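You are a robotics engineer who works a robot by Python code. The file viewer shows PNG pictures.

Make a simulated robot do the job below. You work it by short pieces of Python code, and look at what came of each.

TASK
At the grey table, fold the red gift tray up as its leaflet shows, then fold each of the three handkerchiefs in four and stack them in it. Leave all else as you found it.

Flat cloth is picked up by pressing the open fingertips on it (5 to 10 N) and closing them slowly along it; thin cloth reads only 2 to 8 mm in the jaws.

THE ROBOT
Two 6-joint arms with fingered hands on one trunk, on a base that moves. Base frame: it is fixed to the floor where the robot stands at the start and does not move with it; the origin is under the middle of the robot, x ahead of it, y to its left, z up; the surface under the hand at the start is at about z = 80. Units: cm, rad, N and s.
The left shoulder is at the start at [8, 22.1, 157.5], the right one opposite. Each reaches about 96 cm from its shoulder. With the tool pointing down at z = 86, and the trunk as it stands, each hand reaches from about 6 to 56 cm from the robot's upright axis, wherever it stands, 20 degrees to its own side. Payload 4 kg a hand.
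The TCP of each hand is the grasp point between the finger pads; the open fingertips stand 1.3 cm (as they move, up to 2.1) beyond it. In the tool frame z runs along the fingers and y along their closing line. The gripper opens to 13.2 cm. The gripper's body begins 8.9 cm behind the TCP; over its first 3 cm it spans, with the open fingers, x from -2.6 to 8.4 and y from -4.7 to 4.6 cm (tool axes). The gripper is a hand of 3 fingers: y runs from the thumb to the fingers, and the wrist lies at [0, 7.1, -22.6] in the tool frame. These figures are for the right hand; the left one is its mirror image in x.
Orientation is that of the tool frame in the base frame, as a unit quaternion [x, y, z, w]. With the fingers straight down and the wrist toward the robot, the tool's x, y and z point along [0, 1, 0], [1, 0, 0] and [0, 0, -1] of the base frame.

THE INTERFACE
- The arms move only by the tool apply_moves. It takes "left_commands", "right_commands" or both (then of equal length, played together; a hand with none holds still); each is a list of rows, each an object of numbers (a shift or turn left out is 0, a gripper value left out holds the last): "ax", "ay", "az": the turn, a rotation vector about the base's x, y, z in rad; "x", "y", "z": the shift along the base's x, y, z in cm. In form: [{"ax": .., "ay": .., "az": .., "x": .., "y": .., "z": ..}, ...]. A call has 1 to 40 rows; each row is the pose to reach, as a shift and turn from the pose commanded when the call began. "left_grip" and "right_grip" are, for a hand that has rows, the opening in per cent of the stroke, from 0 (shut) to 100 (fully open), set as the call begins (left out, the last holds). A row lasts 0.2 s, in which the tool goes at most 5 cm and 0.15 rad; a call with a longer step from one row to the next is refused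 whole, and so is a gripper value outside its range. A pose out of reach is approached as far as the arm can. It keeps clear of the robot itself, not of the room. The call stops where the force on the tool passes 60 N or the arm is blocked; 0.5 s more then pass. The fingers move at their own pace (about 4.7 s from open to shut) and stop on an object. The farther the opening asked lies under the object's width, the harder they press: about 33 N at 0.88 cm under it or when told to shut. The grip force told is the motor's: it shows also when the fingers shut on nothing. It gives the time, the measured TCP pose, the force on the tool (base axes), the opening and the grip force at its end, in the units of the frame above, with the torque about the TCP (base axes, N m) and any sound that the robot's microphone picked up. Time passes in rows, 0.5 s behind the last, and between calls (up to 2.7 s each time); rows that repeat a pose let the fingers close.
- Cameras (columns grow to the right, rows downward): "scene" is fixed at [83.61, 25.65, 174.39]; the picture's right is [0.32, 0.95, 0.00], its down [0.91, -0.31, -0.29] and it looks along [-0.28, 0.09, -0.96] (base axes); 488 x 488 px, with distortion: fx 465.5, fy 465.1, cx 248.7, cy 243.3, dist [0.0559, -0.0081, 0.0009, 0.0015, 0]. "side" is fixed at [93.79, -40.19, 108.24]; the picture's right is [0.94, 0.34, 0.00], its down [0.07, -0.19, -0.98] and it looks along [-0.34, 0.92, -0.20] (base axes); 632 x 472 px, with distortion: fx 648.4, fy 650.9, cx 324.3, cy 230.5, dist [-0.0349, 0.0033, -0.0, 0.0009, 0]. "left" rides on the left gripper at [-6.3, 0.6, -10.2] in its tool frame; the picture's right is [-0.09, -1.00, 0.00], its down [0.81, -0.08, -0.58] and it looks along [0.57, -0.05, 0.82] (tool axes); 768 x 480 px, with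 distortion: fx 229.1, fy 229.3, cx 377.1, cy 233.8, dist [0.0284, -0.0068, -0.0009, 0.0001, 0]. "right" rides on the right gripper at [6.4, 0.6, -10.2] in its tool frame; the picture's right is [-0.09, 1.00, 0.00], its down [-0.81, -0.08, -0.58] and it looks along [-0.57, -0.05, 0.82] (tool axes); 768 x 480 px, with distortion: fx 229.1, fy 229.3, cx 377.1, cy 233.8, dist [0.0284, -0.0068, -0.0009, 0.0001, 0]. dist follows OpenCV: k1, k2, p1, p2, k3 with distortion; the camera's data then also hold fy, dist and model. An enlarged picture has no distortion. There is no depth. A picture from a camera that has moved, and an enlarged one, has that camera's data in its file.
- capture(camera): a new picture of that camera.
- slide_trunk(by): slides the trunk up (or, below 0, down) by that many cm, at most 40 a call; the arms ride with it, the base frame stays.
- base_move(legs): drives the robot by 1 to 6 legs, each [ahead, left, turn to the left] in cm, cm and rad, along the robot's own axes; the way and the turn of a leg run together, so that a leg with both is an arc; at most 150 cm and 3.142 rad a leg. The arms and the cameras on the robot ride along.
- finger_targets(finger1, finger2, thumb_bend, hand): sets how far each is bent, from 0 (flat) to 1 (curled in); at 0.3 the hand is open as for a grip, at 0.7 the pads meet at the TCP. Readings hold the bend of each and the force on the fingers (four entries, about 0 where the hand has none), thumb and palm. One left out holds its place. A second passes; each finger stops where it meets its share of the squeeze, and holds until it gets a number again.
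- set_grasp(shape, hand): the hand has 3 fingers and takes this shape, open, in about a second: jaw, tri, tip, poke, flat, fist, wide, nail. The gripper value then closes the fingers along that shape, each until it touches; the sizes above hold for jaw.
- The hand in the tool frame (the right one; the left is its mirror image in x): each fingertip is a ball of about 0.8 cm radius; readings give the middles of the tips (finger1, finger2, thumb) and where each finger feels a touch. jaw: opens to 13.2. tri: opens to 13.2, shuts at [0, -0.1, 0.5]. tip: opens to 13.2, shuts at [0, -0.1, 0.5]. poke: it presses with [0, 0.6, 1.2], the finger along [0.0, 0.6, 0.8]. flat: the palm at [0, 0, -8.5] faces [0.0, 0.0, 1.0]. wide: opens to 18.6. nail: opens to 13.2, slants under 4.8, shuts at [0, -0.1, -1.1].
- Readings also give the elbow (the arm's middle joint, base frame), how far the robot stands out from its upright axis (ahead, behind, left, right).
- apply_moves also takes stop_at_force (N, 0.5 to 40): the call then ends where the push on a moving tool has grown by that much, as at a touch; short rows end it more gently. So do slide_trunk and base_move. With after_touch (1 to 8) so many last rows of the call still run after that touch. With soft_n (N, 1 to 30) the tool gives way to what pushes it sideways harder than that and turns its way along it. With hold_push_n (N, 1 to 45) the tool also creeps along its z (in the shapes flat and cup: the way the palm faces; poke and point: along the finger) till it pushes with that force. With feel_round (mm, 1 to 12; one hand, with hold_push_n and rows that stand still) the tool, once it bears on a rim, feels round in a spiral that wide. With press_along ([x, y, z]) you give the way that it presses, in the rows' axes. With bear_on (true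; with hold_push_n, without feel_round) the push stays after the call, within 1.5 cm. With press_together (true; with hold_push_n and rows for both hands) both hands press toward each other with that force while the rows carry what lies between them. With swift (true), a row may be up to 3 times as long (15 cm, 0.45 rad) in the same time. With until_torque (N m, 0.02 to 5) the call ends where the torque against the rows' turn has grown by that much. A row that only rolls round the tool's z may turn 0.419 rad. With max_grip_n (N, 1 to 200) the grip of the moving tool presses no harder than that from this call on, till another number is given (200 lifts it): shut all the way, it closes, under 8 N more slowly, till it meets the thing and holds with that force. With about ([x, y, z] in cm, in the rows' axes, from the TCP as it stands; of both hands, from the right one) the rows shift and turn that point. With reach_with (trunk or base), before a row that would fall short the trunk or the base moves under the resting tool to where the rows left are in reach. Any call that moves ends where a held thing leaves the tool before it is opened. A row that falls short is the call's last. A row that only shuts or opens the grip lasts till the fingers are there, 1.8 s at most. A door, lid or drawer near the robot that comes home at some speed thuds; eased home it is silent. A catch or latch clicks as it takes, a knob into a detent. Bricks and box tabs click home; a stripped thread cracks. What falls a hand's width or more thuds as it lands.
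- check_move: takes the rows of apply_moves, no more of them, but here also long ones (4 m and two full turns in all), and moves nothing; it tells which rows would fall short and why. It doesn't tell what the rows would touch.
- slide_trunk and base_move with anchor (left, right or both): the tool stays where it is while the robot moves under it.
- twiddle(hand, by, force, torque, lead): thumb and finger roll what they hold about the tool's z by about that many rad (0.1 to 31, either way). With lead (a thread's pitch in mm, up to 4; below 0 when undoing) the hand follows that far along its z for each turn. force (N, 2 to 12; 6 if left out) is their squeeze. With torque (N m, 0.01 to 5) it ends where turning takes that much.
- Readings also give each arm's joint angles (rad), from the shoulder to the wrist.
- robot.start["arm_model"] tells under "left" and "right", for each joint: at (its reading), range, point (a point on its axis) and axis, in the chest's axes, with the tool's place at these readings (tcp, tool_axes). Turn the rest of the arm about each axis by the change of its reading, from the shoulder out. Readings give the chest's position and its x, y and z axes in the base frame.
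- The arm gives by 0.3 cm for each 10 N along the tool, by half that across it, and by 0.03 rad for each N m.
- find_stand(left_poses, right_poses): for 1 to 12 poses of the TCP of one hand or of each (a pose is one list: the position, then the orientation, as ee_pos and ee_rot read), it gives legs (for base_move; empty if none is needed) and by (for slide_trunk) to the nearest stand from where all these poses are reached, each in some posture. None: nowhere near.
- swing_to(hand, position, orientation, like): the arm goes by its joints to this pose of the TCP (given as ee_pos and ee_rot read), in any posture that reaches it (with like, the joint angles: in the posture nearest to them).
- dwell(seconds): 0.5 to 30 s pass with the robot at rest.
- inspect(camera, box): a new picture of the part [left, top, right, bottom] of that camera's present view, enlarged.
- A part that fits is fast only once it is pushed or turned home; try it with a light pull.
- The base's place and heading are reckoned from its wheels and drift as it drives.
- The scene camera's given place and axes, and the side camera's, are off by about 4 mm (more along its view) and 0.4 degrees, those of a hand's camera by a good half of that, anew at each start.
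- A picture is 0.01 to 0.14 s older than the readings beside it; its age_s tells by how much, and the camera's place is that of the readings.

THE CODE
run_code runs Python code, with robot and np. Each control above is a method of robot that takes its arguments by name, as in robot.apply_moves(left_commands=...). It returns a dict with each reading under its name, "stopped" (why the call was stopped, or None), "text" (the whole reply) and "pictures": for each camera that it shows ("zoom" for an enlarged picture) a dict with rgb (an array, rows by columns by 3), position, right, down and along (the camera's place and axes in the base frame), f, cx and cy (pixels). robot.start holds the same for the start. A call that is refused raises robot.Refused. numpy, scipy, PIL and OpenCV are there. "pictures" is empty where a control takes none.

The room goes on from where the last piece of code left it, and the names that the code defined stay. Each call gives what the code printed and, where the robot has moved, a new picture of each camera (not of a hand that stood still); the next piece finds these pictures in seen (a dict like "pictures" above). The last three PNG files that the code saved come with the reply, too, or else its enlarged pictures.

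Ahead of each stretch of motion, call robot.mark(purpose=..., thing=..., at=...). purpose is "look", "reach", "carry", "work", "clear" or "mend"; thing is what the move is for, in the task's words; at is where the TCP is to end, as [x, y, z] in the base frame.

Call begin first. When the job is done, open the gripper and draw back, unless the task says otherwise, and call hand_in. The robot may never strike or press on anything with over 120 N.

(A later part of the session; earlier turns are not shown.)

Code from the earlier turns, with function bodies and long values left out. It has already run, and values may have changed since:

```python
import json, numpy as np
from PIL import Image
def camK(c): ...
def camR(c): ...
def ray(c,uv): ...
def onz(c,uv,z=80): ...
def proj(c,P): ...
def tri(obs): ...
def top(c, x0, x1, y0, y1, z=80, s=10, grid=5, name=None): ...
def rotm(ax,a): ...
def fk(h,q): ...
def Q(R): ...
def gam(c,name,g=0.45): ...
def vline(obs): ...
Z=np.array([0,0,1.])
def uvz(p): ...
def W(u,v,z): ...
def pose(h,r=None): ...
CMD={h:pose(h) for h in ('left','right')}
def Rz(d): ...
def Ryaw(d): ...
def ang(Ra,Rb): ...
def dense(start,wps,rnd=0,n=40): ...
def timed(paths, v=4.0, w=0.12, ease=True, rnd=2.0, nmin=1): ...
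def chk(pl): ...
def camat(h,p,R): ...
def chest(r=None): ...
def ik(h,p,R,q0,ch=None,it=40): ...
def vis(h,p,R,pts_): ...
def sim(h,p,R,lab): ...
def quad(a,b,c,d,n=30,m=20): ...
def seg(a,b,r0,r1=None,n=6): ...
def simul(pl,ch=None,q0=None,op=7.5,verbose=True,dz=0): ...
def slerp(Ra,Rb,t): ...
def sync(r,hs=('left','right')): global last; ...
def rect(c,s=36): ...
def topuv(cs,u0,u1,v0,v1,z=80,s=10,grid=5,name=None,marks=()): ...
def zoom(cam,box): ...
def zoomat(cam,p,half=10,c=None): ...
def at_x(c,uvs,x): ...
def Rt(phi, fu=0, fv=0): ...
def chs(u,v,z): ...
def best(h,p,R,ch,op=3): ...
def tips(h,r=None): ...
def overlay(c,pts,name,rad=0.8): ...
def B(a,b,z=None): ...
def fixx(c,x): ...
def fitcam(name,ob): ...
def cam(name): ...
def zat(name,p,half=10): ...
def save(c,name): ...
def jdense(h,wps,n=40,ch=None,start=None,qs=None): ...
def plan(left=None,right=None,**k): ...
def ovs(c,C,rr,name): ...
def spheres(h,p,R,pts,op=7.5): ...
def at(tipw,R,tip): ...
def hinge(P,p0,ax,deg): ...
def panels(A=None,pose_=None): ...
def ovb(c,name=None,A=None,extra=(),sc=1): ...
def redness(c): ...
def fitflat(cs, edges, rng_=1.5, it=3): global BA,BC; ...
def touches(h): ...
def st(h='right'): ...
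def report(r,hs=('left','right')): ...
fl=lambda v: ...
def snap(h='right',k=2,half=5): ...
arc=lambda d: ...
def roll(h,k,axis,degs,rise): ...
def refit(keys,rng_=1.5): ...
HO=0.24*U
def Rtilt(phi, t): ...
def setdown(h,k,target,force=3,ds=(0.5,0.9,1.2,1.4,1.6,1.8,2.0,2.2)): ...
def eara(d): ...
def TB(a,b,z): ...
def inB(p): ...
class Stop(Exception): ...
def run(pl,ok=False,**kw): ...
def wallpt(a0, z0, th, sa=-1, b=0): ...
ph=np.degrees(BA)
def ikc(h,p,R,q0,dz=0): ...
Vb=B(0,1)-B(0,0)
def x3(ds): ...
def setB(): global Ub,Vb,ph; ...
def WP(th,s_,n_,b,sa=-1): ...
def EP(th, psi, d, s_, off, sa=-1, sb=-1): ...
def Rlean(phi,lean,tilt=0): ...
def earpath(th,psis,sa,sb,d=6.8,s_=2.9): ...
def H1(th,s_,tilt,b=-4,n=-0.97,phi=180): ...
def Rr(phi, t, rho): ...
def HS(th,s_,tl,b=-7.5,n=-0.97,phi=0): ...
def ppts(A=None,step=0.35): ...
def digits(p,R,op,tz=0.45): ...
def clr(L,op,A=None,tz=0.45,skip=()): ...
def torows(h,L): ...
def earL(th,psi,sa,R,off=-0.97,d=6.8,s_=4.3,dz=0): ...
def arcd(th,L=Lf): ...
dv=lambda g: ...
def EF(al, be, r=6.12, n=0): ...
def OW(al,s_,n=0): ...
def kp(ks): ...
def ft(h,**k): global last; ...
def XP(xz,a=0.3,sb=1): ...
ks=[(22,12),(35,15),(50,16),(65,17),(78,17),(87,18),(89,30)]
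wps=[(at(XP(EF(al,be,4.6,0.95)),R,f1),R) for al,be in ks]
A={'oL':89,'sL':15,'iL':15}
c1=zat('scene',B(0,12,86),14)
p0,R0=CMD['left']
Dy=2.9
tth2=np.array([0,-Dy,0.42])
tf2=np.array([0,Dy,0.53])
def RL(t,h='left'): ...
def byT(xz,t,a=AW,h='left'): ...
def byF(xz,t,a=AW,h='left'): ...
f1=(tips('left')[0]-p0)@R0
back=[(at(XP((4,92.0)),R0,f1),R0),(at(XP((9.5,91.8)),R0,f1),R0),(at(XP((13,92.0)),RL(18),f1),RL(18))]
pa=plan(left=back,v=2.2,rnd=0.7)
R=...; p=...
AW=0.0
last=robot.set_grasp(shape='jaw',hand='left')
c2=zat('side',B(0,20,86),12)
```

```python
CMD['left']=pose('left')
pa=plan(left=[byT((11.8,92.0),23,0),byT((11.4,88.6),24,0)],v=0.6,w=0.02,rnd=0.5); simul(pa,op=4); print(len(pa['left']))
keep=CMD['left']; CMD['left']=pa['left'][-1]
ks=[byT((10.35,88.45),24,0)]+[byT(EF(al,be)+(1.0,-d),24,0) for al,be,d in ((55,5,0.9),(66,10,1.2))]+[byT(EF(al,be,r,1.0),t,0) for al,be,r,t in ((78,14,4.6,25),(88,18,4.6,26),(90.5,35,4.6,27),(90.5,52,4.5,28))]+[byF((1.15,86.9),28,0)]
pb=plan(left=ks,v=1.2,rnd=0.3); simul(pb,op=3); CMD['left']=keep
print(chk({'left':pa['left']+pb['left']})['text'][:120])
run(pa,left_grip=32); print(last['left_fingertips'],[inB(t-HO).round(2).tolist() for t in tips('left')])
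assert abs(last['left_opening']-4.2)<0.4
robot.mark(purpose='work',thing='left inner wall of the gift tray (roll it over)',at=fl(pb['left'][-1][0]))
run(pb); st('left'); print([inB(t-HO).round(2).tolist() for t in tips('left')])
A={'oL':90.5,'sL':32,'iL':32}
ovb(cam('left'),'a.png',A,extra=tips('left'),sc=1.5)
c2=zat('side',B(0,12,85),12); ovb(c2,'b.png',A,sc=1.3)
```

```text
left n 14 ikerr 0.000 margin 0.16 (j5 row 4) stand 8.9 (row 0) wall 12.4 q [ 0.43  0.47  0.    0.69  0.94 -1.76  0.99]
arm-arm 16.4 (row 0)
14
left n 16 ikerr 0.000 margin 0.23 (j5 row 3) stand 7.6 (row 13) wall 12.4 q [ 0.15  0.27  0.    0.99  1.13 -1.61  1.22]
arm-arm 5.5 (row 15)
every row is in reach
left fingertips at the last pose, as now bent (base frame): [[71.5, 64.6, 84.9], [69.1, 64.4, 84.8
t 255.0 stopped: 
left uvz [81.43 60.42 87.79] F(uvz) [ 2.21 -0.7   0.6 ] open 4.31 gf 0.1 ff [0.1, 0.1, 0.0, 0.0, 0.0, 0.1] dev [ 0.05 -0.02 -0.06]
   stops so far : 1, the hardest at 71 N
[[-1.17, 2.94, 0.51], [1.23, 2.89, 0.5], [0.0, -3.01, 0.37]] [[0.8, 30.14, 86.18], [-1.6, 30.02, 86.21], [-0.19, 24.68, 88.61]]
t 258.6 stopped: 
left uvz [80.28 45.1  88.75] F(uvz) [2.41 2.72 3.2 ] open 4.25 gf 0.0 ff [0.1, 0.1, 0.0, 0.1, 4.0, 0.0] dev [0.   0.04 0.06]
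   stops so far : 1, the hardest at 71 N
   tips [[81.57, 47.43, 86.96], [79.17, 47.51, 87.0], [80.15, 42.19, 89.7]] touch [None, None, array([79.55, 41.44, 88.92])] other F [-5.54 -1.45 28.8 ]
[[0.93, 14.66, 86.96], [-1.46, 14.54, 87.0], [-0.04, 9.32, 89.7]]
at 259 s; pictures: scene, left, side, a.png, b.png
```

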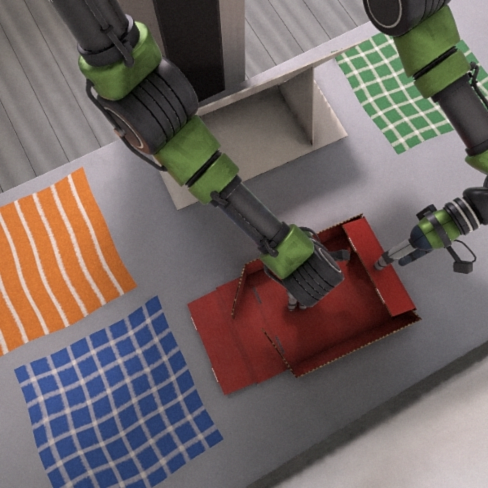

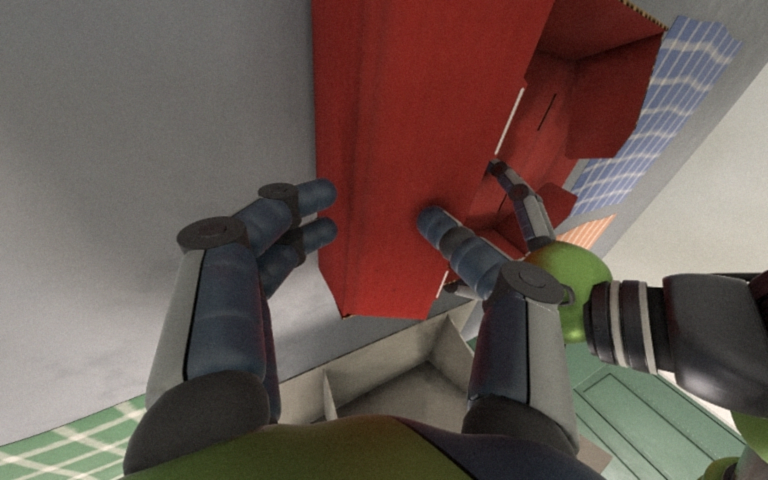

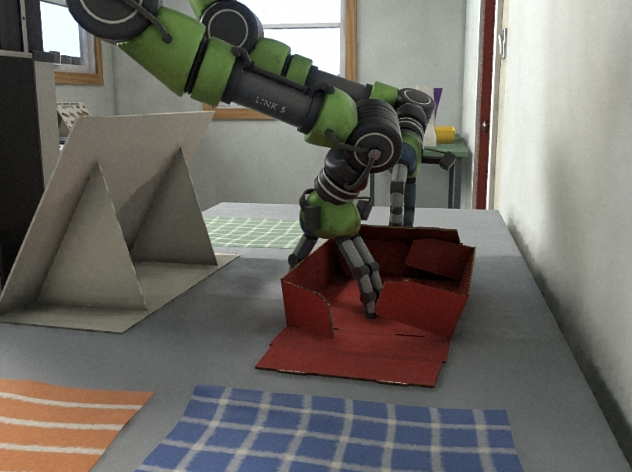

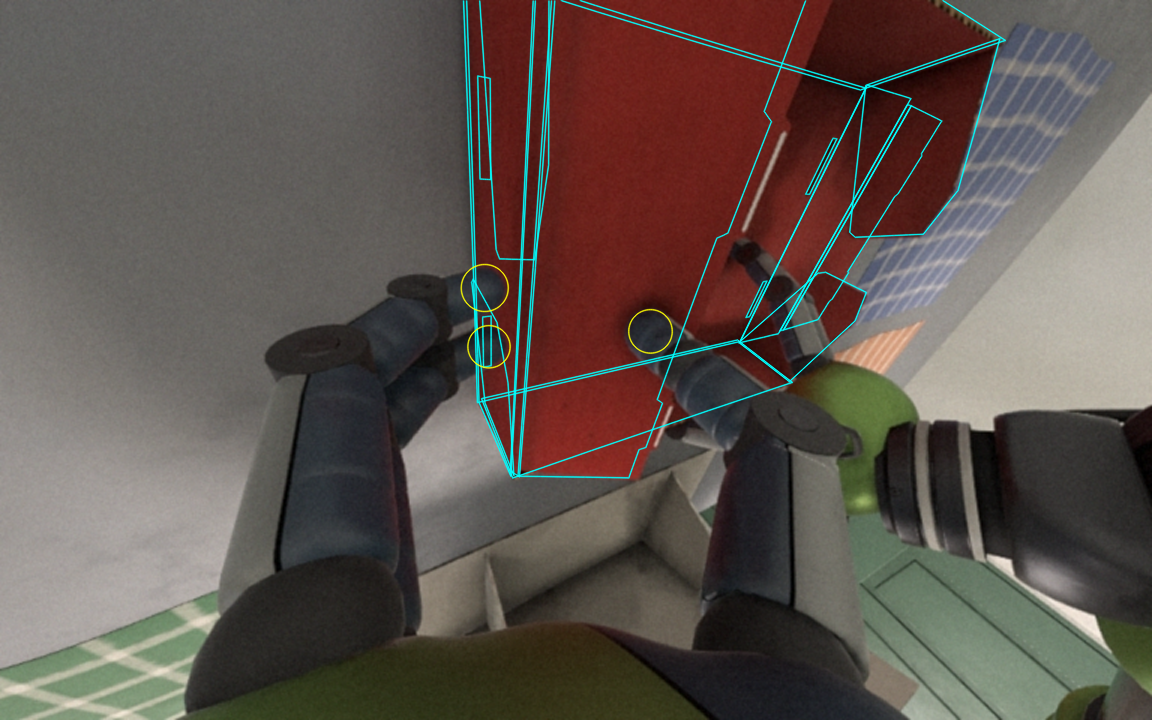

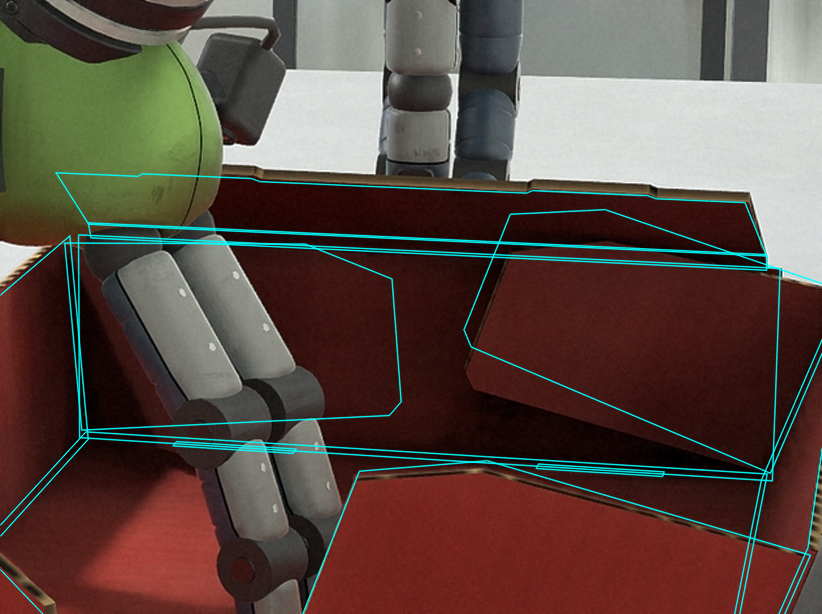

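```python
c2=zat('side',B(5,12,84.5),7.5); c2['rgb']=np.clip((c2['rgb']/255.)**0.6*255,0,255).astype(np.uint8)
ims_=[ovb(c2,None,{**A,'wF':w,'eFL':e}) for w,e in ((70,110),(74,102),(77,95),(72,107))]
Image.fromarray(np.vstack([np.hstack(ims_[:2]),np.hstack(ims_[2:])])).save('a.png')
c1=zat('scene',B(4,9,85),10); c1['rgb']=np.clip((c1['rgb']/255.)**0.7*255,0,255).astype(np.uint8); ovb(c1,'b.png',{**A,'wF':72,'eFL':107},sc=1.6)
Image.fromarray(c2['rgb']).resize((1264,944)).save('c.png')
```

```text
at 259 s; pictures: a.png, b.png, c.png
```

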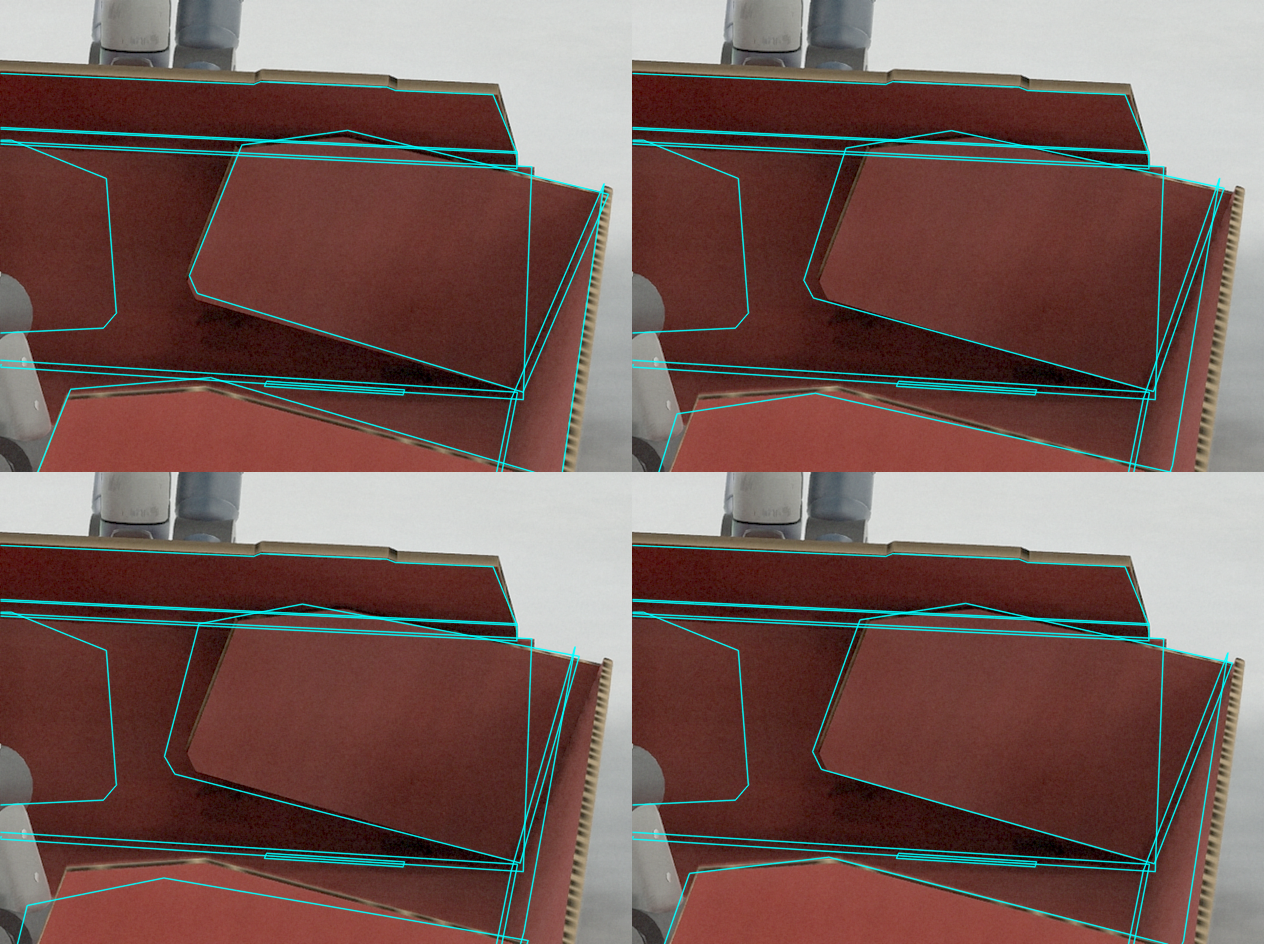

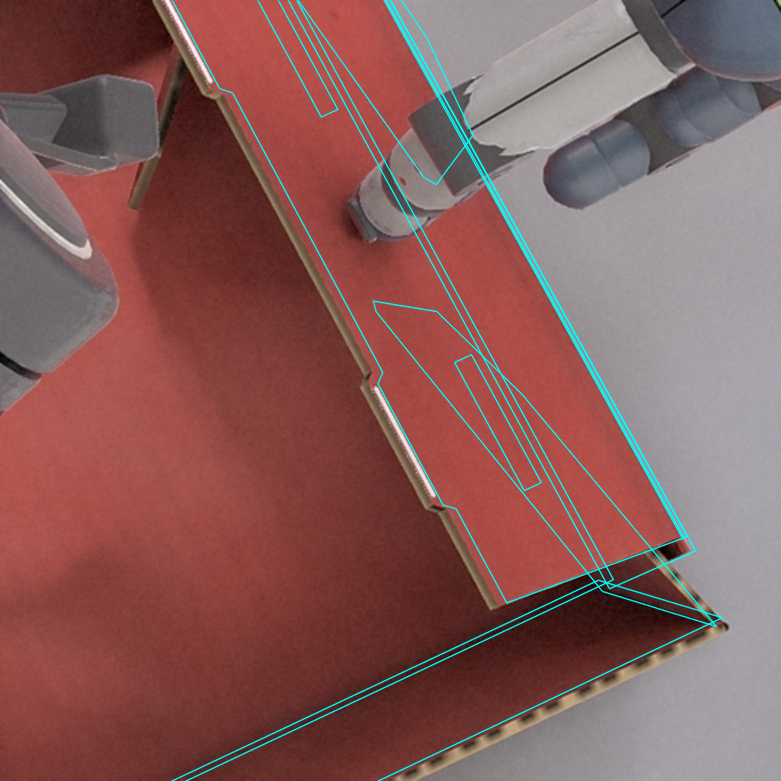

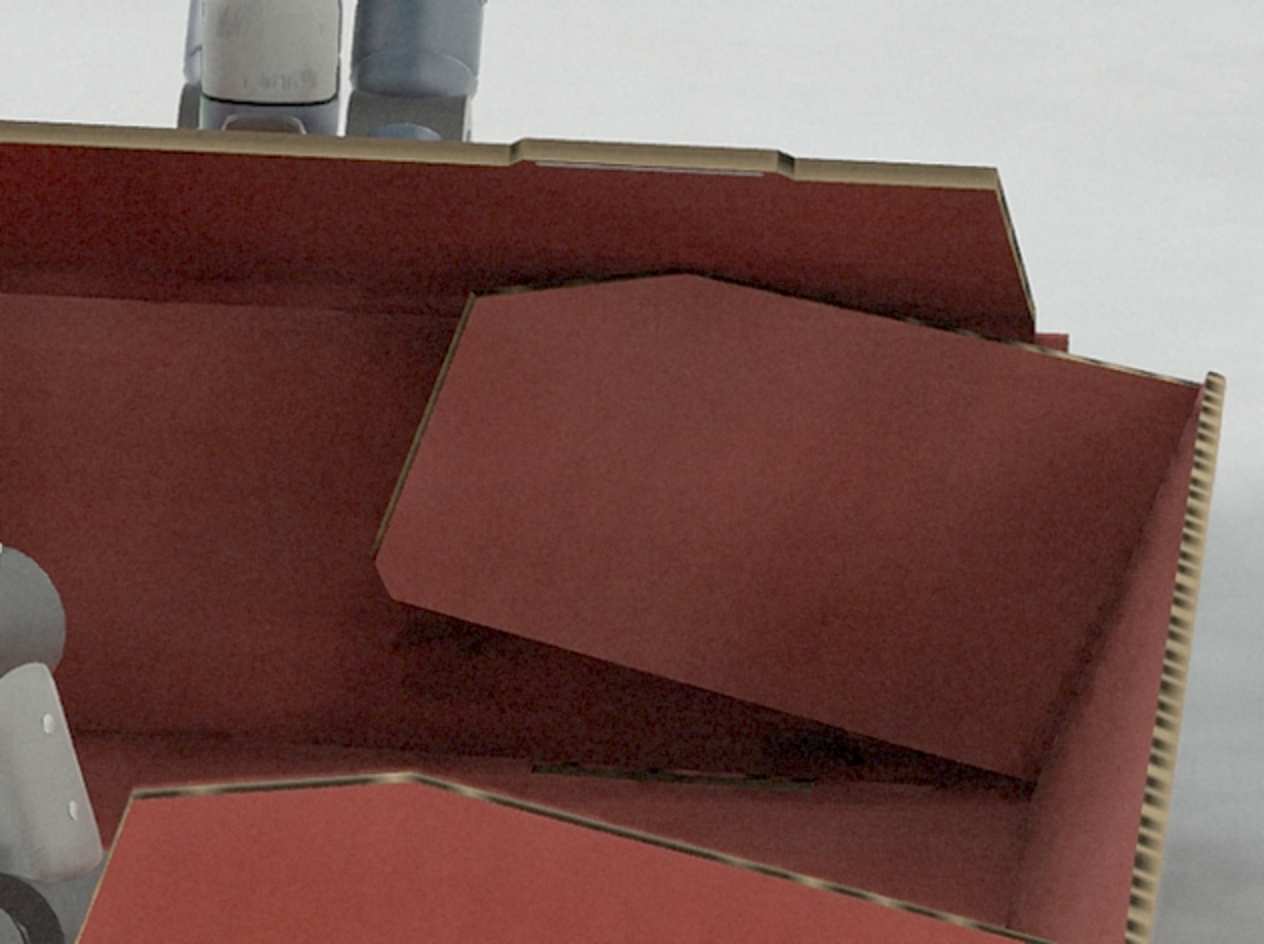

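```python
pb=plan(left=[byF((1.25,86.2),27,0),byF((1.35,85.4),26,0),byF((1.35,85.05),21,0)],v=0.3,w=0.025,rnd=0.1); simul(pb,op=3)
run(pb); st('left'); print([inB(t-HO).round(2).tolist() for t in tips('left')])
def gam(c,g=0.65): c['rgb']=np.clip((c['rgb']/255.)**g*255,0,255).astype(np.uint8); return c
A={'oL':87,'sL':52,'iL':52,'wF':84,'eFL':95}
ovb(cam('left'),'a.png',A,extra=tips('left'),sc=1.3)
ovb(gam(zat('side',B(0,12,84),11.5)),'b.png',A,sc=1.6)
ovb(gam(zat('scene',B(0,9,85),13)),'c.png',A,sc=1.4)
```

```text
left n 11 ikerr 0.000 margin 0.40 (j5 row 0) stand 7.6 (row 10) wall 13.4 q [ 0.1   0.26  0.    0.99  1.03 -1.53  1.23]
arm-arm 5.4 (row 10)
t 261.1 stopped: 
left uvz [80.33 44.94 86.76] F(uvz) [ 1.77 -2.04  6.1 ] open 4.24 gf 0.1 ff [0.0, 0.0, 0.1, 0.1, 5.4, 0.0] dev [ 0.04 -0.11  0.22]
   stops so far : 1, the hardest at 71 N
   tips [[81.63, 47.45, 85.25], [79.23, 47.52, 85.27], [80.16, 42.1, 87.41]] touch [None, None, array([80.04, 41.53, 86.6 ])] other F [-4.01  0.31 28.4 ]
[[0.99, 14.69, 85.25], [-1.4, 14.56, 85.27], [-0.02, 9.23, 87.41]]
at 261 s; pictures: scene, left, side, a.png, b.png, c.png
```

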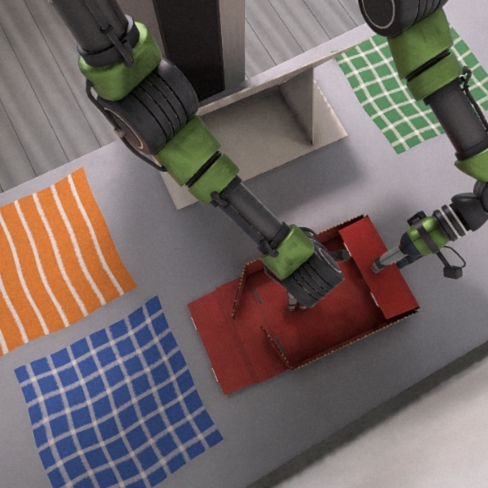

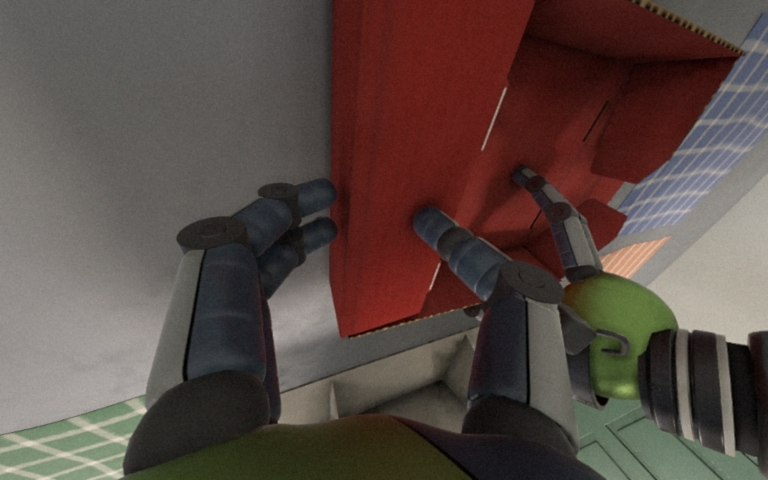

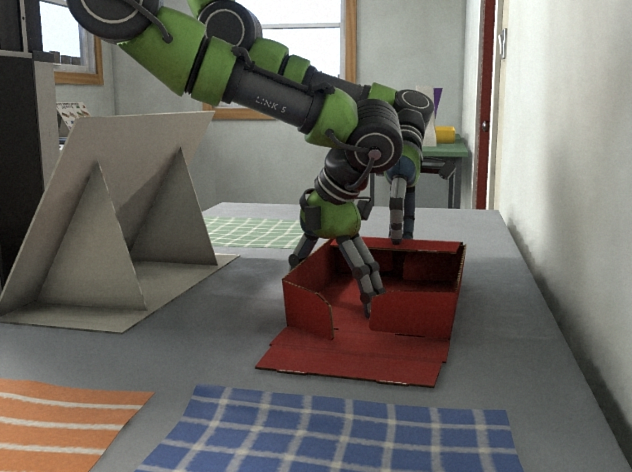

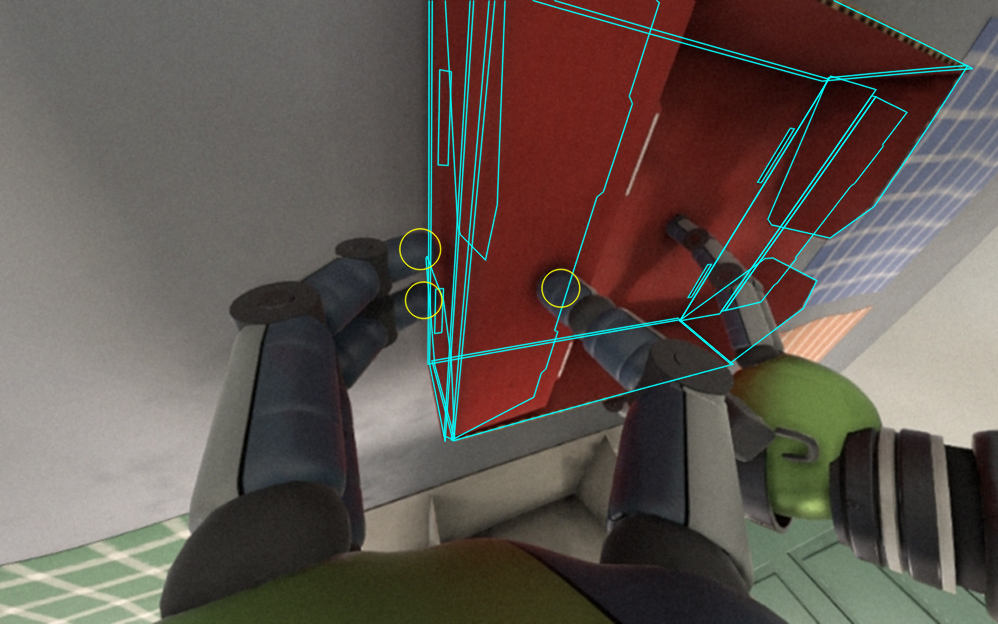

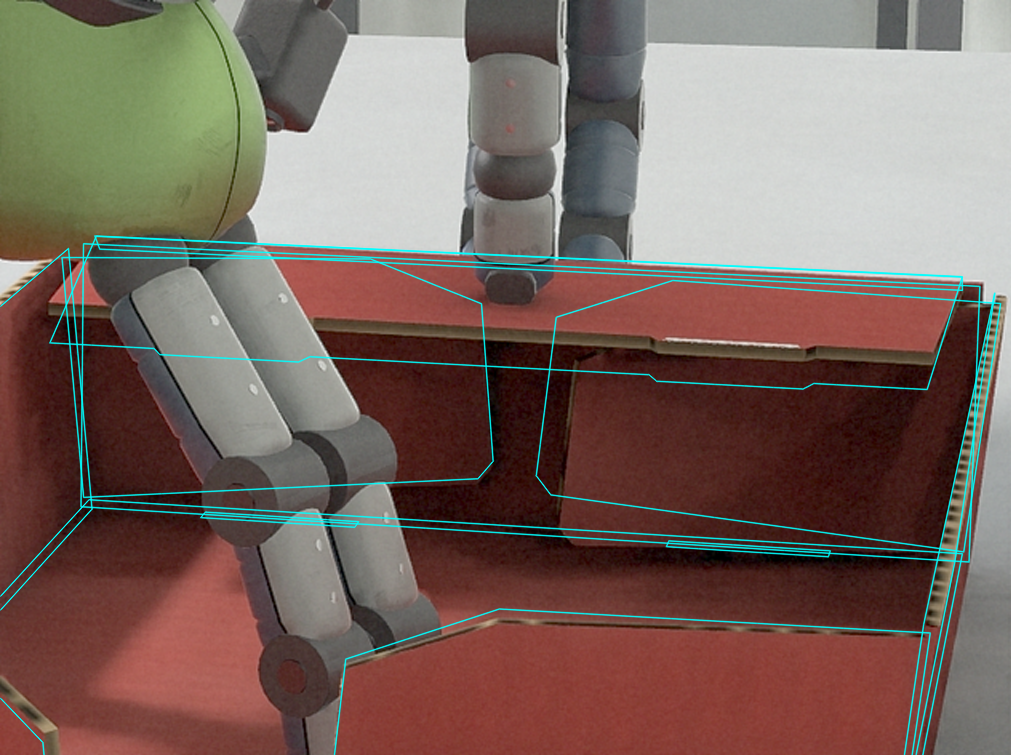

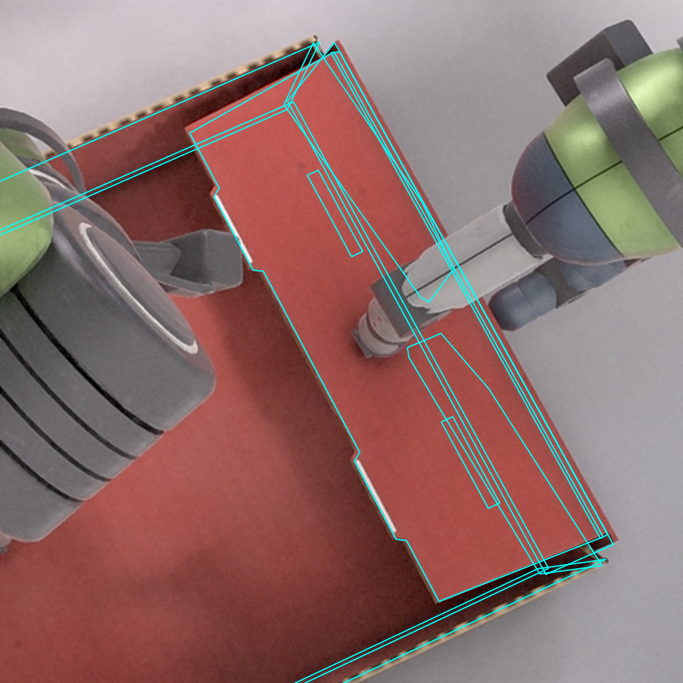

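```python
pb=plan(left=[byF((1.4,84.85),16,0)],v=0.2,w=0.02,rnd=0.1)
run(pb); st('left'); print([inB(t-HO).round(2).tolist() for t in tips('left')])
A={'oL':86,'sL':55,'iL':55,'wF':87,'eFL':105}
ovb(gam(zat('side',B(0,12,84),11.5),0.5),'b.png',A,sc=1.6)
Image.fromarray(gam(zat('side',B(0,12,82.5),9),0.45)['rgb']).resize((1264,944)).save('c.png')
```

```text
t 262.9 stopped: 
left uvz [80.3  44.79 86.33] F(uvz) [ 2.14 -1.09  5.6 ] open 4.22 gf 0.1 ff [0.0, 0.1, 0.1, 0.0, 5.1, 0.1] dev [ 0.02 -0.19  0.22]
   stops so far : 1, the hardest at 71 N
   tips [[81.6, 47.43, 85.06], [79.2, 47.5, 85.08], [80.12, 41.86, 86.73]] touch [None, None, array([80.18, 41.41, 85.76])] other F [-3.98 -0.1  28.1 ]
[[0.97, 14.67, 85.06], [-1.43, 14.54, 85.08], [-0.05, 8.99, 86.73]]
at 263 s; pictures: scene, left, side, b.png, c.png
```

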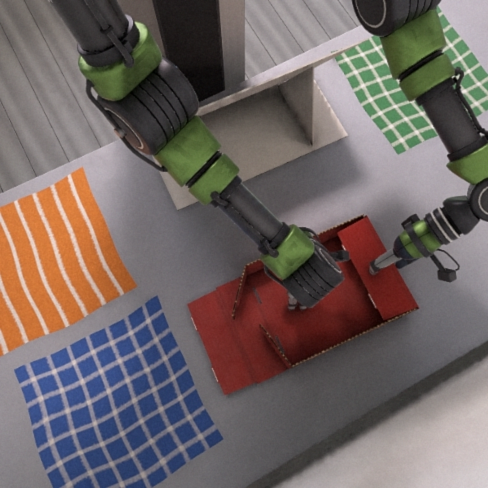

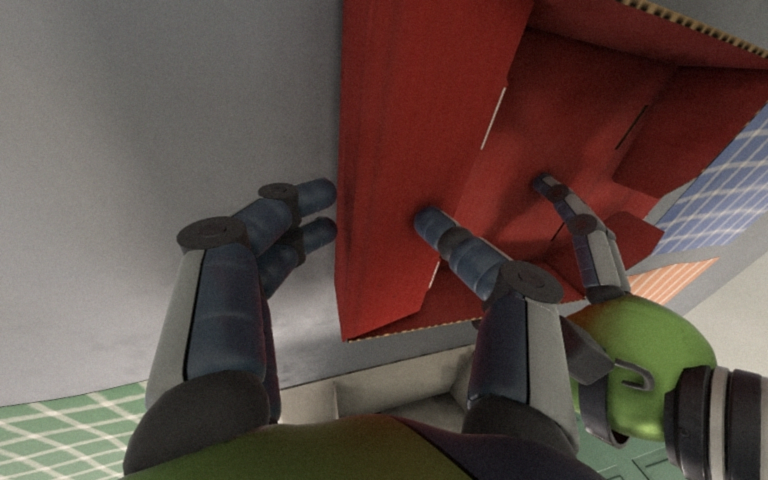

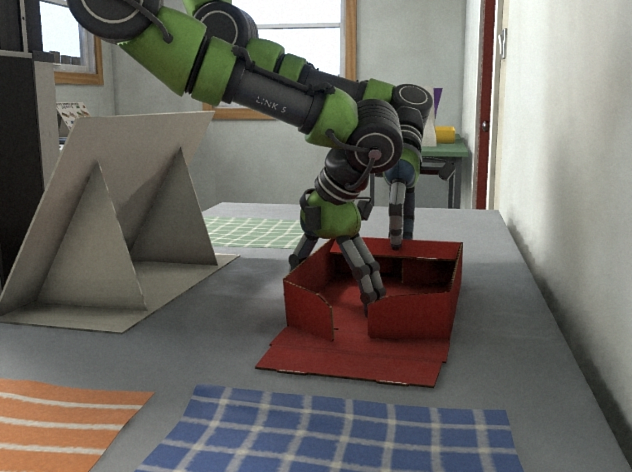

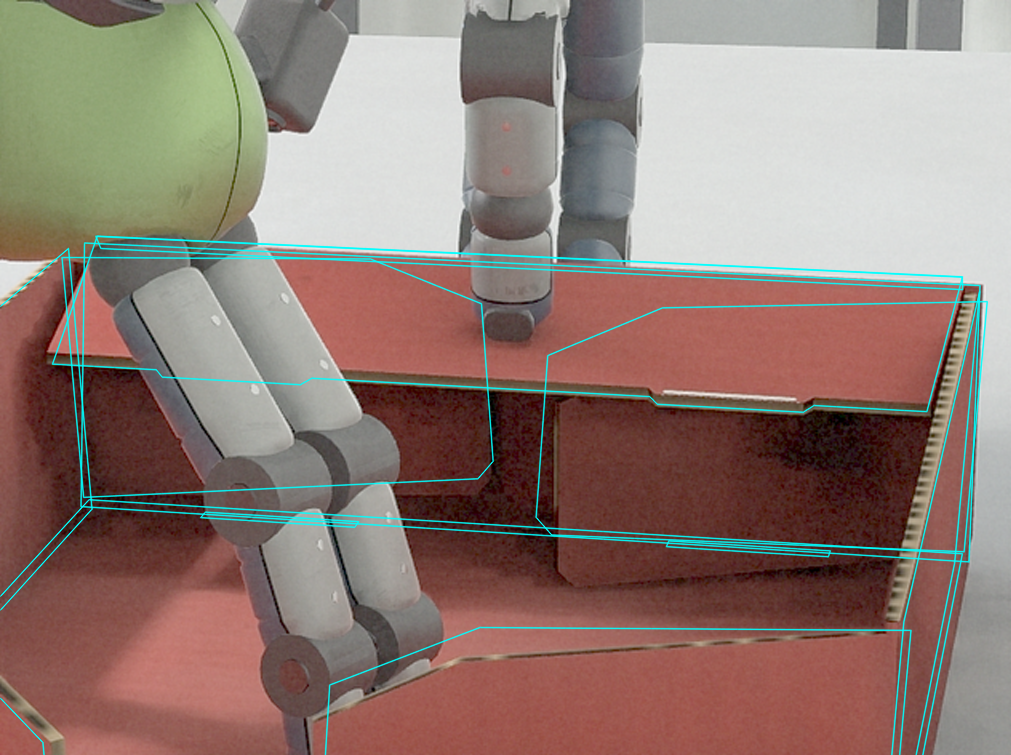

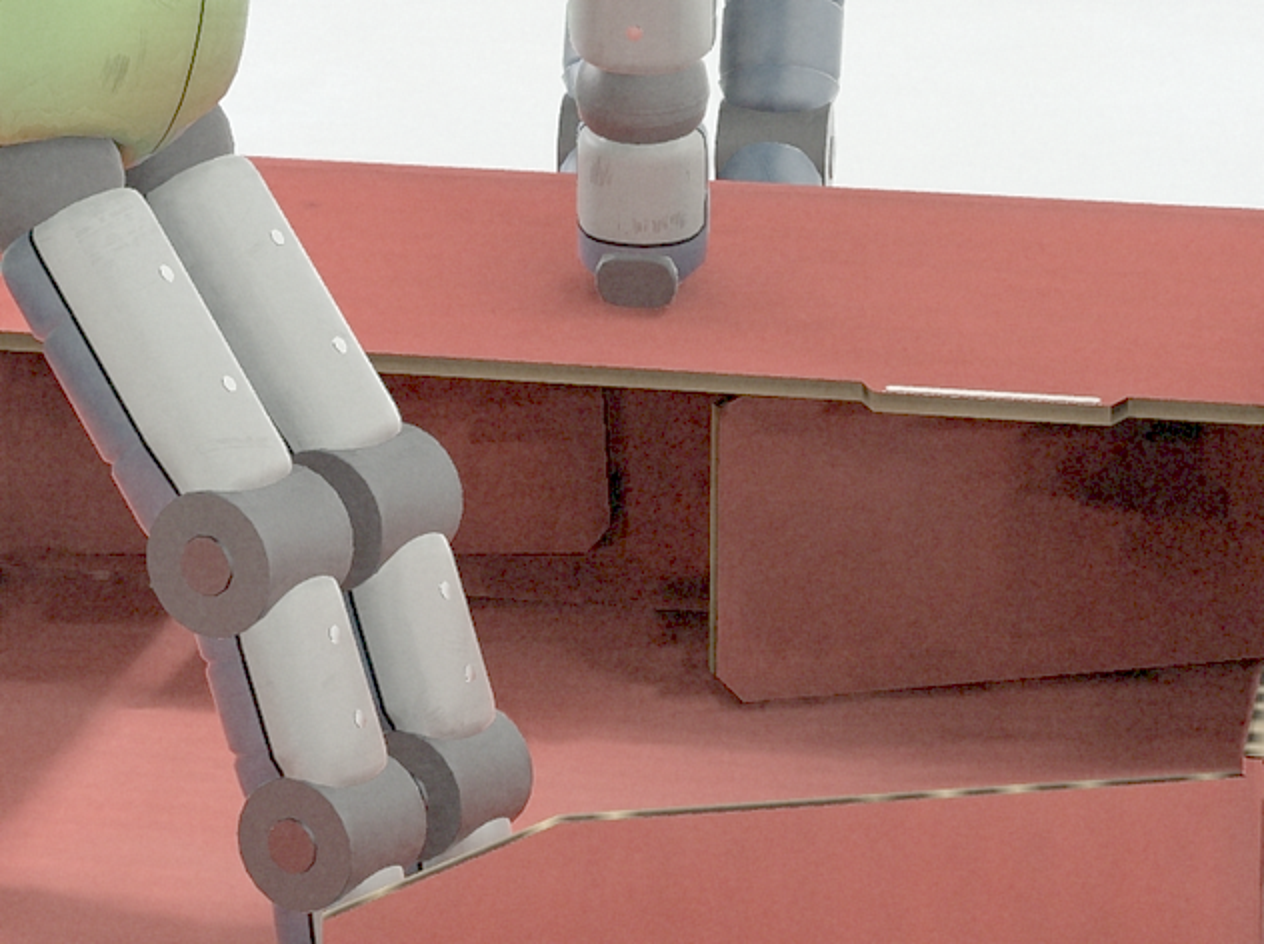

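```python
from scipy.optimize import minimize
def Pear(th,ps,d=7.2,s_=5.68):   # (a, x, z) in cm
    n=d*np.sin(ps); return np.array([10.17+s_*np.cos(th)-n*np.sin(th),-0.32+d*np.cos(ps),0.15+s_*np.sin(th)+n*np.cos(th)])
def plane(al,be):
    H=6.32*dv(al)+0.63*dv(al+be/2)+[0,0.15]; d=dv(al+be); n=dv(al+be+90)
    return np.r_[0,H+0.15*n],np.r_[0,d],np.r_[0,n]
def simear(path,mu,q=None,kw=22.,ke=2.7,th0=70,ps0=88,ns=40):
    q=np.radians([th0,ps0]) if q is None else q; out=[]; N=0
    for (a0,b0),(a1,b1) in zip(path[:-1],path[1:]):
        for t in np.linspace(0,1,ns+1)[1:]:
            t0=t-1/ns; Ho,do,no=plane(a0+(a1-a0)*t0,b0+(b1-b0)*t0); H,d,n=plane(a0+(a1-a0)*t,b0+(b1-b0)*t)
            P0=Pear(*q); c0=np.array([P0[0],(P0-Ho)@do])
            for it in range(3):
                def E(x):
                    P=Pear(*x); pen=max(0,-(P-H)@n); c=np.array([P[0],(P-H)@d])
                    return .5*kw*(x[0]-np.radians(th0))**2+.5*ke*(x[1]-np.radians(ps0))**2+100*pen**2+mu*N*np.sqrt(((c-c0)**2).sum()+1e-6)
                x=minimize(E,q,method='Nelder-Mead',options=dict(xatol=1e-5,fatol=1e-8)).x
                N=0.5*N+0.5*200*max(0,-(Pear(*x)-H)@n)
            q=x
        out.append(np.degrees(q).round(0).tolist())
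    return q,out
hist=[(88,0),(91,20),(93,62),(87.5,96),(88,108)]
for mu in (0.2,0.35,0.5,0.7):
    for ke in (2.7,1.5):
        print(mu,ke,simear(hist,mu,ke=ke,ns=25)[1])
```

```text
0.2 2.7 [[70.0, 93.0], [74.0, 106.0], [83.0, 106.0], [79.0, 78.0]]
0.2 1.5 [[70.0, 93.0], [73.0, 107.0], [83.0, 112.0], [76.0, 72.0]]
0.35 2.7 [[70.0, 93.0], [74.0, 105.0], [83.0, 106.0], [87.0, 103.0]]
0.35 1.5 [[70.0, 93.0], [73.0, 106.0], [83.0, 110.0], [88.0, 108.0]]
0.5 2.7 [[70.0, 93.0], [74.0, 105.0], [83.0, 106.0], [87.0, 105.0]]
0.5 1.5 [[70.0, 93.0], [74.0, 106.0], [83.0, 108.0], [88.0, 108.0]]
0.7 2.7 [[70.0, 93.0], [74.0, 105.0], [83.0, 105.0], [87.0, 105.0]]
0.7 1.5 [[70.0, 93.0], [74.0, 105.0], [83.0, 107.0], [88.0, 107.0]]
at 263 s; pictures: none, as the robot has not moved
```

```python
q0=np.radians([90,116])
cyc={'up-down':[(88,108),(88,98),(88,108),(88,98),(88,108)],
     'up more':[(88,108),(88,92),(88,110)],
     'out, in+up, down':[(88,108),(80,114),(90,95),(88,110)],
     'out-up, in, down':[(88,108),(80,106),(88,104),(88,112)],
     'in-up,out-down':[(88,108),(91,96),(83,112),(91,98),(83,116)]}
for k,pth in cyc.items():
    for mu,ke in ((0.35,1.2),(0.45,2.0),(0.6,2.0)):
        print(k,mu,simear(pth,mu,q=q0,ke=ke,ns=15)[1])
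```

```text
up-down 0.35 [[78.0, 65.0], [74.0, 67.0], [78.0, 63.0], [73.0, 66.0]]
up-down 0.45 [[81.0, 78.0], [79.0, 79.0], [80.0, 77.0], [78.0, 77.0]]
up-down 0.6 [[82.0, 87.0], [82.0, 87.0], [82.0, 87.0], [82.0, 87.0]]
up more 0.35 [[81.0, 64.0], [73.0, 68.0]]
up more 0.45 [[82.0, 79.0], [79.0, 79.0]]
up more 0.6 [[82.0, 88.0], [82.0, 88.0]]
out, in+up, down 0.35 [[75.0, 62.0], [78.0, 65.0], [72.0, 67.0]]
out, in+up, down 0.45 [[79.0, 71.0], [81.0, 78.0], [77.0, 77.0]]
out, in+up, down 0.6 [[82.0, 78.0], [82.0, 87.0], [81.0, 85.0]]
out-up, in, down 0.35 [[79.0, 60.0], [76.0, 68.0], [72.0, 69.0]]
out-up, in, down 0.45 [[81.0, 72.0], [80.0, 79.0], [78.0, 79.0]]
out-up, in, down 0.6 [[82.0, 80.0], [82.0, 87.0], [82.0, 87.0]]
in-up,out-down 0.35 [[78.0, 67.0], [74.0, 63.0], [76.0, 65.0], [71.0, 63.0]]
in-up,out-down 0.45 [[81.0, 80.0], [79.0, 73.0], [80.0, 79.0], [77.0, 72.0]]
in-up,out-down 0.6 [[82.0, 89.0], [82.0, 82.0], [82.0, 89.0], [81.0, 81.0]]
at 263 s; pictures: none, as the robot has not moved
```

```python
def simear(path,mu,q=None,kw=22.,ke=2.7,th0=70,ps0=88,ns=40,N=1.2):
    out=[]
    for (a0,b0),(a1,b1) in zip(path[:-1],path[1:]):
        for t in np.linspace(0,1,ns+1)[1:]:
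            t0=t-1/ns; Ho,do,no=plane(a0+(a1-a0)*t0,b0+(b1-b0)*t0); al=a0+(a1-a0)*t; H,d,n=plane(al,b0+(b1-b0)*t)
            P0=Pear(*q); c0=np.array([P0[0],(P0-Ho)@do])
            N=max(0,kw*(q[0]-np.radians(th0))/max(1,10.17-P0[0])/abs(n[2])) if (P0-Ho)@no<0.02 else 0
            def E(x):
                P=Pear(*x); pen=max(0,-(P-H)@n); c=np.array([P[0],(P-H)@d]); pw=max(0,P[1]+0.3-P[2]/np.tan(np.radians(al)))
                return .5*kw*(x[0]-np.radians(th0))**2+.5*ke*(x[1]-np.radians(ps0))**2+100*pen**2+100*pw**2+mu*N*np.sqrt(((c-c0)**2).sum()+1e-6)
            q=minimize(E,q,method='Nelder-Mead',options=dict(xatol=1e-5,fatol=1e-8)).x
        out.append(np.degrees(q).round(0).tolist())
    return q,out
for k,pth in cyc.items():
    for mu,ke in ((0.4,1.2),(0.5,1.5),(0.7,1.5)):
        print(k,mu,simear([(88,107.5),(88,107.6)]+pth[1:],mu,q=q0,ke=ke,ns=15)[1])
```

```text
up-down 0.4 [[90.0, 116.0], [84.0, 112.0], [88.0, 109.0], [84.0, 107.0], [87.0, 105.0]]
up-down 0.5 [[90.0, 116.0], [84.0, 113.0], [89.0, 111.0], [84.0, 108.0], [88.0, 106.0]]
up-down 0.7 [[90.0, 116.0], [85.0, 114.0], [89.0, 112.0], [84.0, 111.0], [88.0, 109.0]]
up more 0.4 [[90.0, 116.0], [81.0, 111.0], [89.0, 107.0]]
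up more 0.5 [[90.0, 116.0], [81.0, 111.0], [89.0, 108.0]]
up more 0.7 [[90.0, 116.0], [81.0, 112.0], [90.0, 111.0]]
out, in+up, down 0.4 [[90.0, 116.0], [89.0, 106.0], [84.0, 110.0], [88.0, 105.0]]
out, in+up, down 0.5 [[90.0, 116.0], [89.0, 107.0], [84.0, 112.0], [88.0, 107.0]]
out, in+up, down 0.7 [[90.0, 116.0], [90.0, 107.0], [84.0, 113.0], [89.0, 109.0]]
out-up, in, down 0.4 [[90.0, 116.0], [85.0, 108.0], [88.0, 115.0], [90.0, 109.0]]
out-up, in, down 0.5 [[90.0, 116.0], [86.0, 108.0], [88.0, 115.0], [91.0, 111.0]]
out-up, in, down 0.7 [[90.0, 116.0], [86.0, 108.0], [88.0, 115.0], [92.0, 113.0]]
in-up,out-down 0.4 [[90.0, 116.0], [85.0, 114.0], [88.0, 103.0], [85.0, 107.0], [87.0, 96.0]]
in-up,out-down 0.5 [[90.0, 116.0], [85.0, 115.0], [88.0, 104.0], [85.0, 109.0], [88.0, 98.0]]
in-up,out-down 0.7 [[90.0, 116.0], [85.0, 116.0], [89.0, 107.0], [85.0, 112.0], [89.0, 101.0]]
at 263 s; pictures: none, as the robot has not moved
```

```python
p,R=CMD['left']; e0=EF(88,108,4.0,0.95)
def rock(states,e0,p,R,sg=1): return [(p+sg*(EF(a,b,4.0,0.95)-e0)[0]*Vb+(EF(a,b,4.0,0.95)-e0)[1]*Z,R) for a,b in states]
wps=rock([(91,97),(82.5,112.5),(91,99),(82.5,117)],e0,p,R); print([uvz(w[0]-p).round(2) for w in wps])
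L=[]; pp=p
for w,_ in wps: L+=[(pp+(w-pp)*t,R) for t in (0.4,0.8,1,1)]; pp=w
robot.mark(purpose='mend',thing='far-left ear of the gift tray (walk it back under the inner wall)',at=fl(pp))
run({'left':L}); st('left'); print([inB(t-HO).round(2).tolist() for t in tips('left')])
A={'oL':83,'sL':58,'iL':58,'wF':87,'eFL':100}
ovb(gam(zat('side',B(0,12,84),11.5),0.5),'b.png',A,sc=1.6)
```

```text
[array([-0.02, -0.3 ,  0.6 ]), array([0.05, 0.62, 0.05]), array([-0.03, -0.32,  0.45]), array([ 0.05,  0.63, -0.29])]
t 266.8 stopped: 
left uvz [80.34 45.33 86.06] F(uvz) [ 0.73 -3.89  7.2 ] open 4.43 gf 0.1 ff [0.0, 0.1, 0.0, 0.0, 7.2, 0.1] dev [ 0.01 -0.28  0.24]
   stops so far : 1, the hardest at 71 N
   tips [[81.65, 47.97, 84.79], [79.25, 48.04, 84.81], [80.11, 41.99, 86.49]] touch [None, None, array([80.41, 41.81, 85.67])] other F [-3.59 -0.17 27.6 ]
[[0.97, 15.21, 84.79], [-1.43, 15.08, 84.81], [-0.06, 9.12, 86.49]]
at 267 s; pictures: scene, left, side, b.png
```

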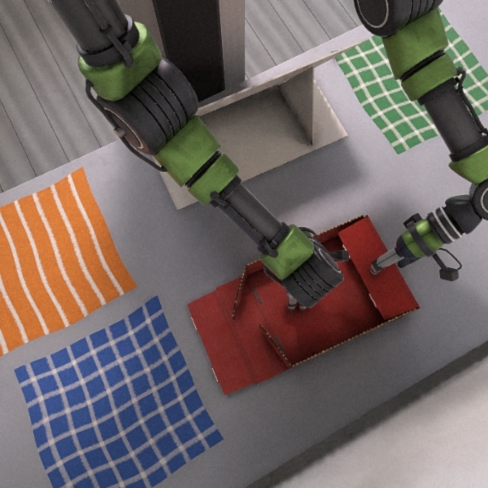

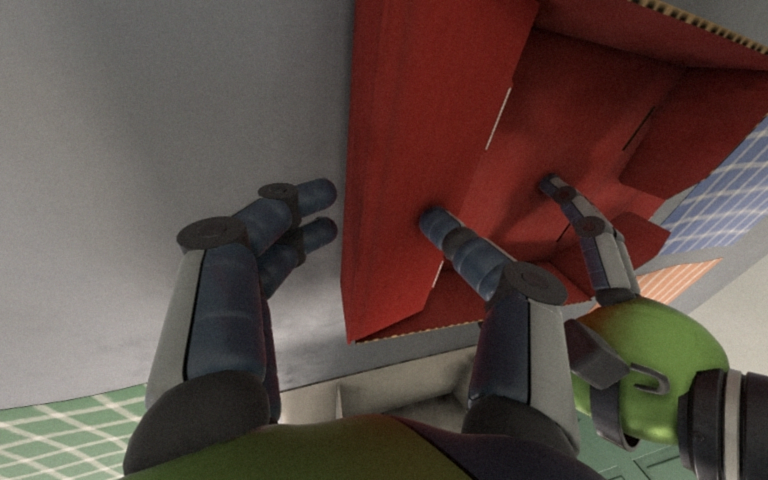

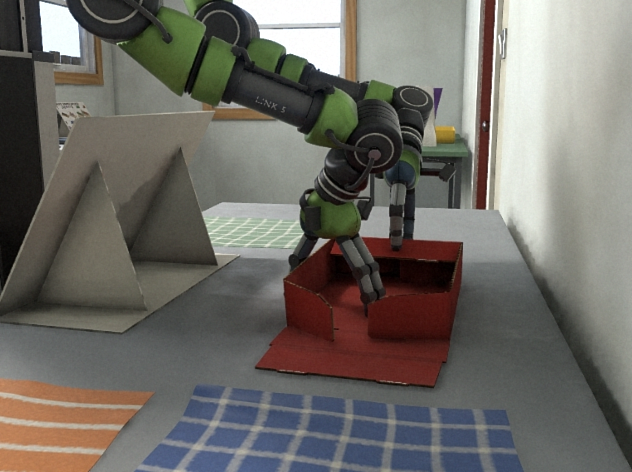

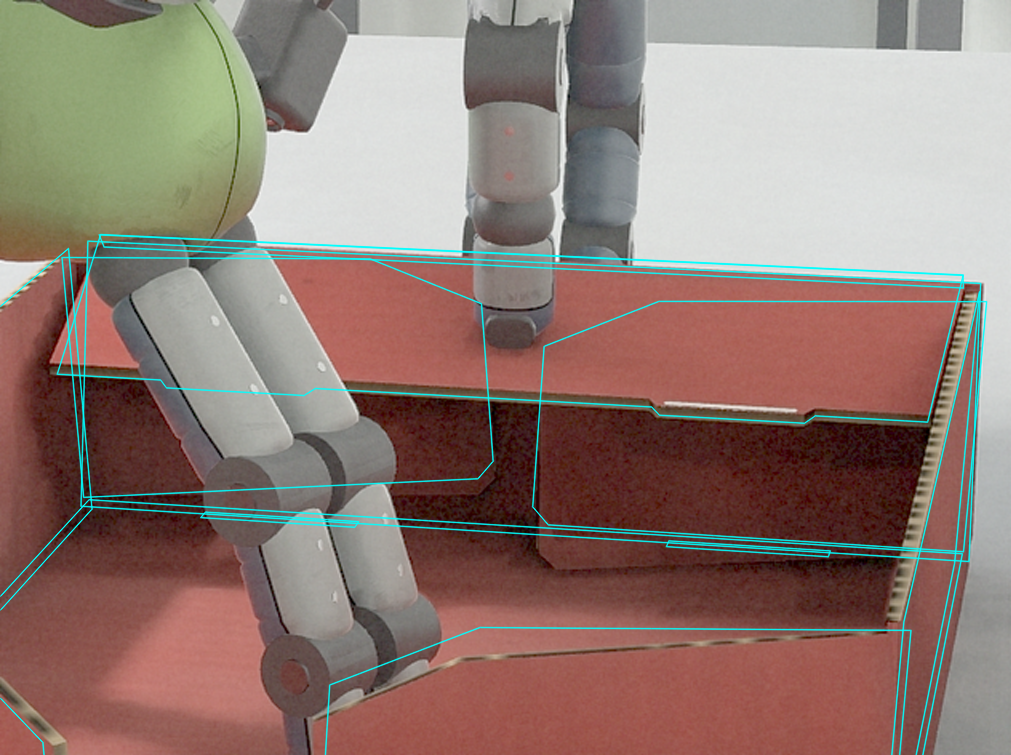

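```python
p,R=CMD['left']; L=[]; pp=p
for dx,dz in ((-1.1,0.95),(0.9,0.15),(-1.1,0.85),(0.9,0.0)):
    w=p+dx*Vb+dz*Z; L+=[(pp+(w-pp)*t,R) for t in (0.35,0.7,1,1)]; pp=w
run({'left':L}); st('left'); print([inB(t-HO).round(2).tolist() for t in tips('left')])
A={'oL':78,'sL':60.5,'iL':60.5,'wF':89,'eFL':100}
ovb(gam(zat('side',B(0,12,84),11.5),0.5),'b.png',A,sc=1.6); ovb(cam('left'),'a.png',A,extra=tips('left'),sc=1.3)
```

```text
t 270.7 stopped: 
left uvz [80.39 46.19 86.02] F(uvz) [ 1.   -7.49  6.9 ] open 4.73 gf 0.0 ff [0.1, 0.0, 0.1, 0.0, 7.7, 0.0] dev [-0.02 -0.32  0.2 ]
   stops so far : 1, the hardest at 71 N
   tips [[81.69, 48.82, 84.75], [79.29, 48.9, 84.77], [80.26, 42.68, 86.57]] touch [None, None, array([80.33, 42.44, 85.76])] other F [-4.08  1.64 27.3 ]
[[0.94, 16.06, 84.75], [-1.45, 15.94, 84.77], [0.02, 9.82, 86.57]]
at 272 s; pictures: scene, left, side, b.png, a.png
```

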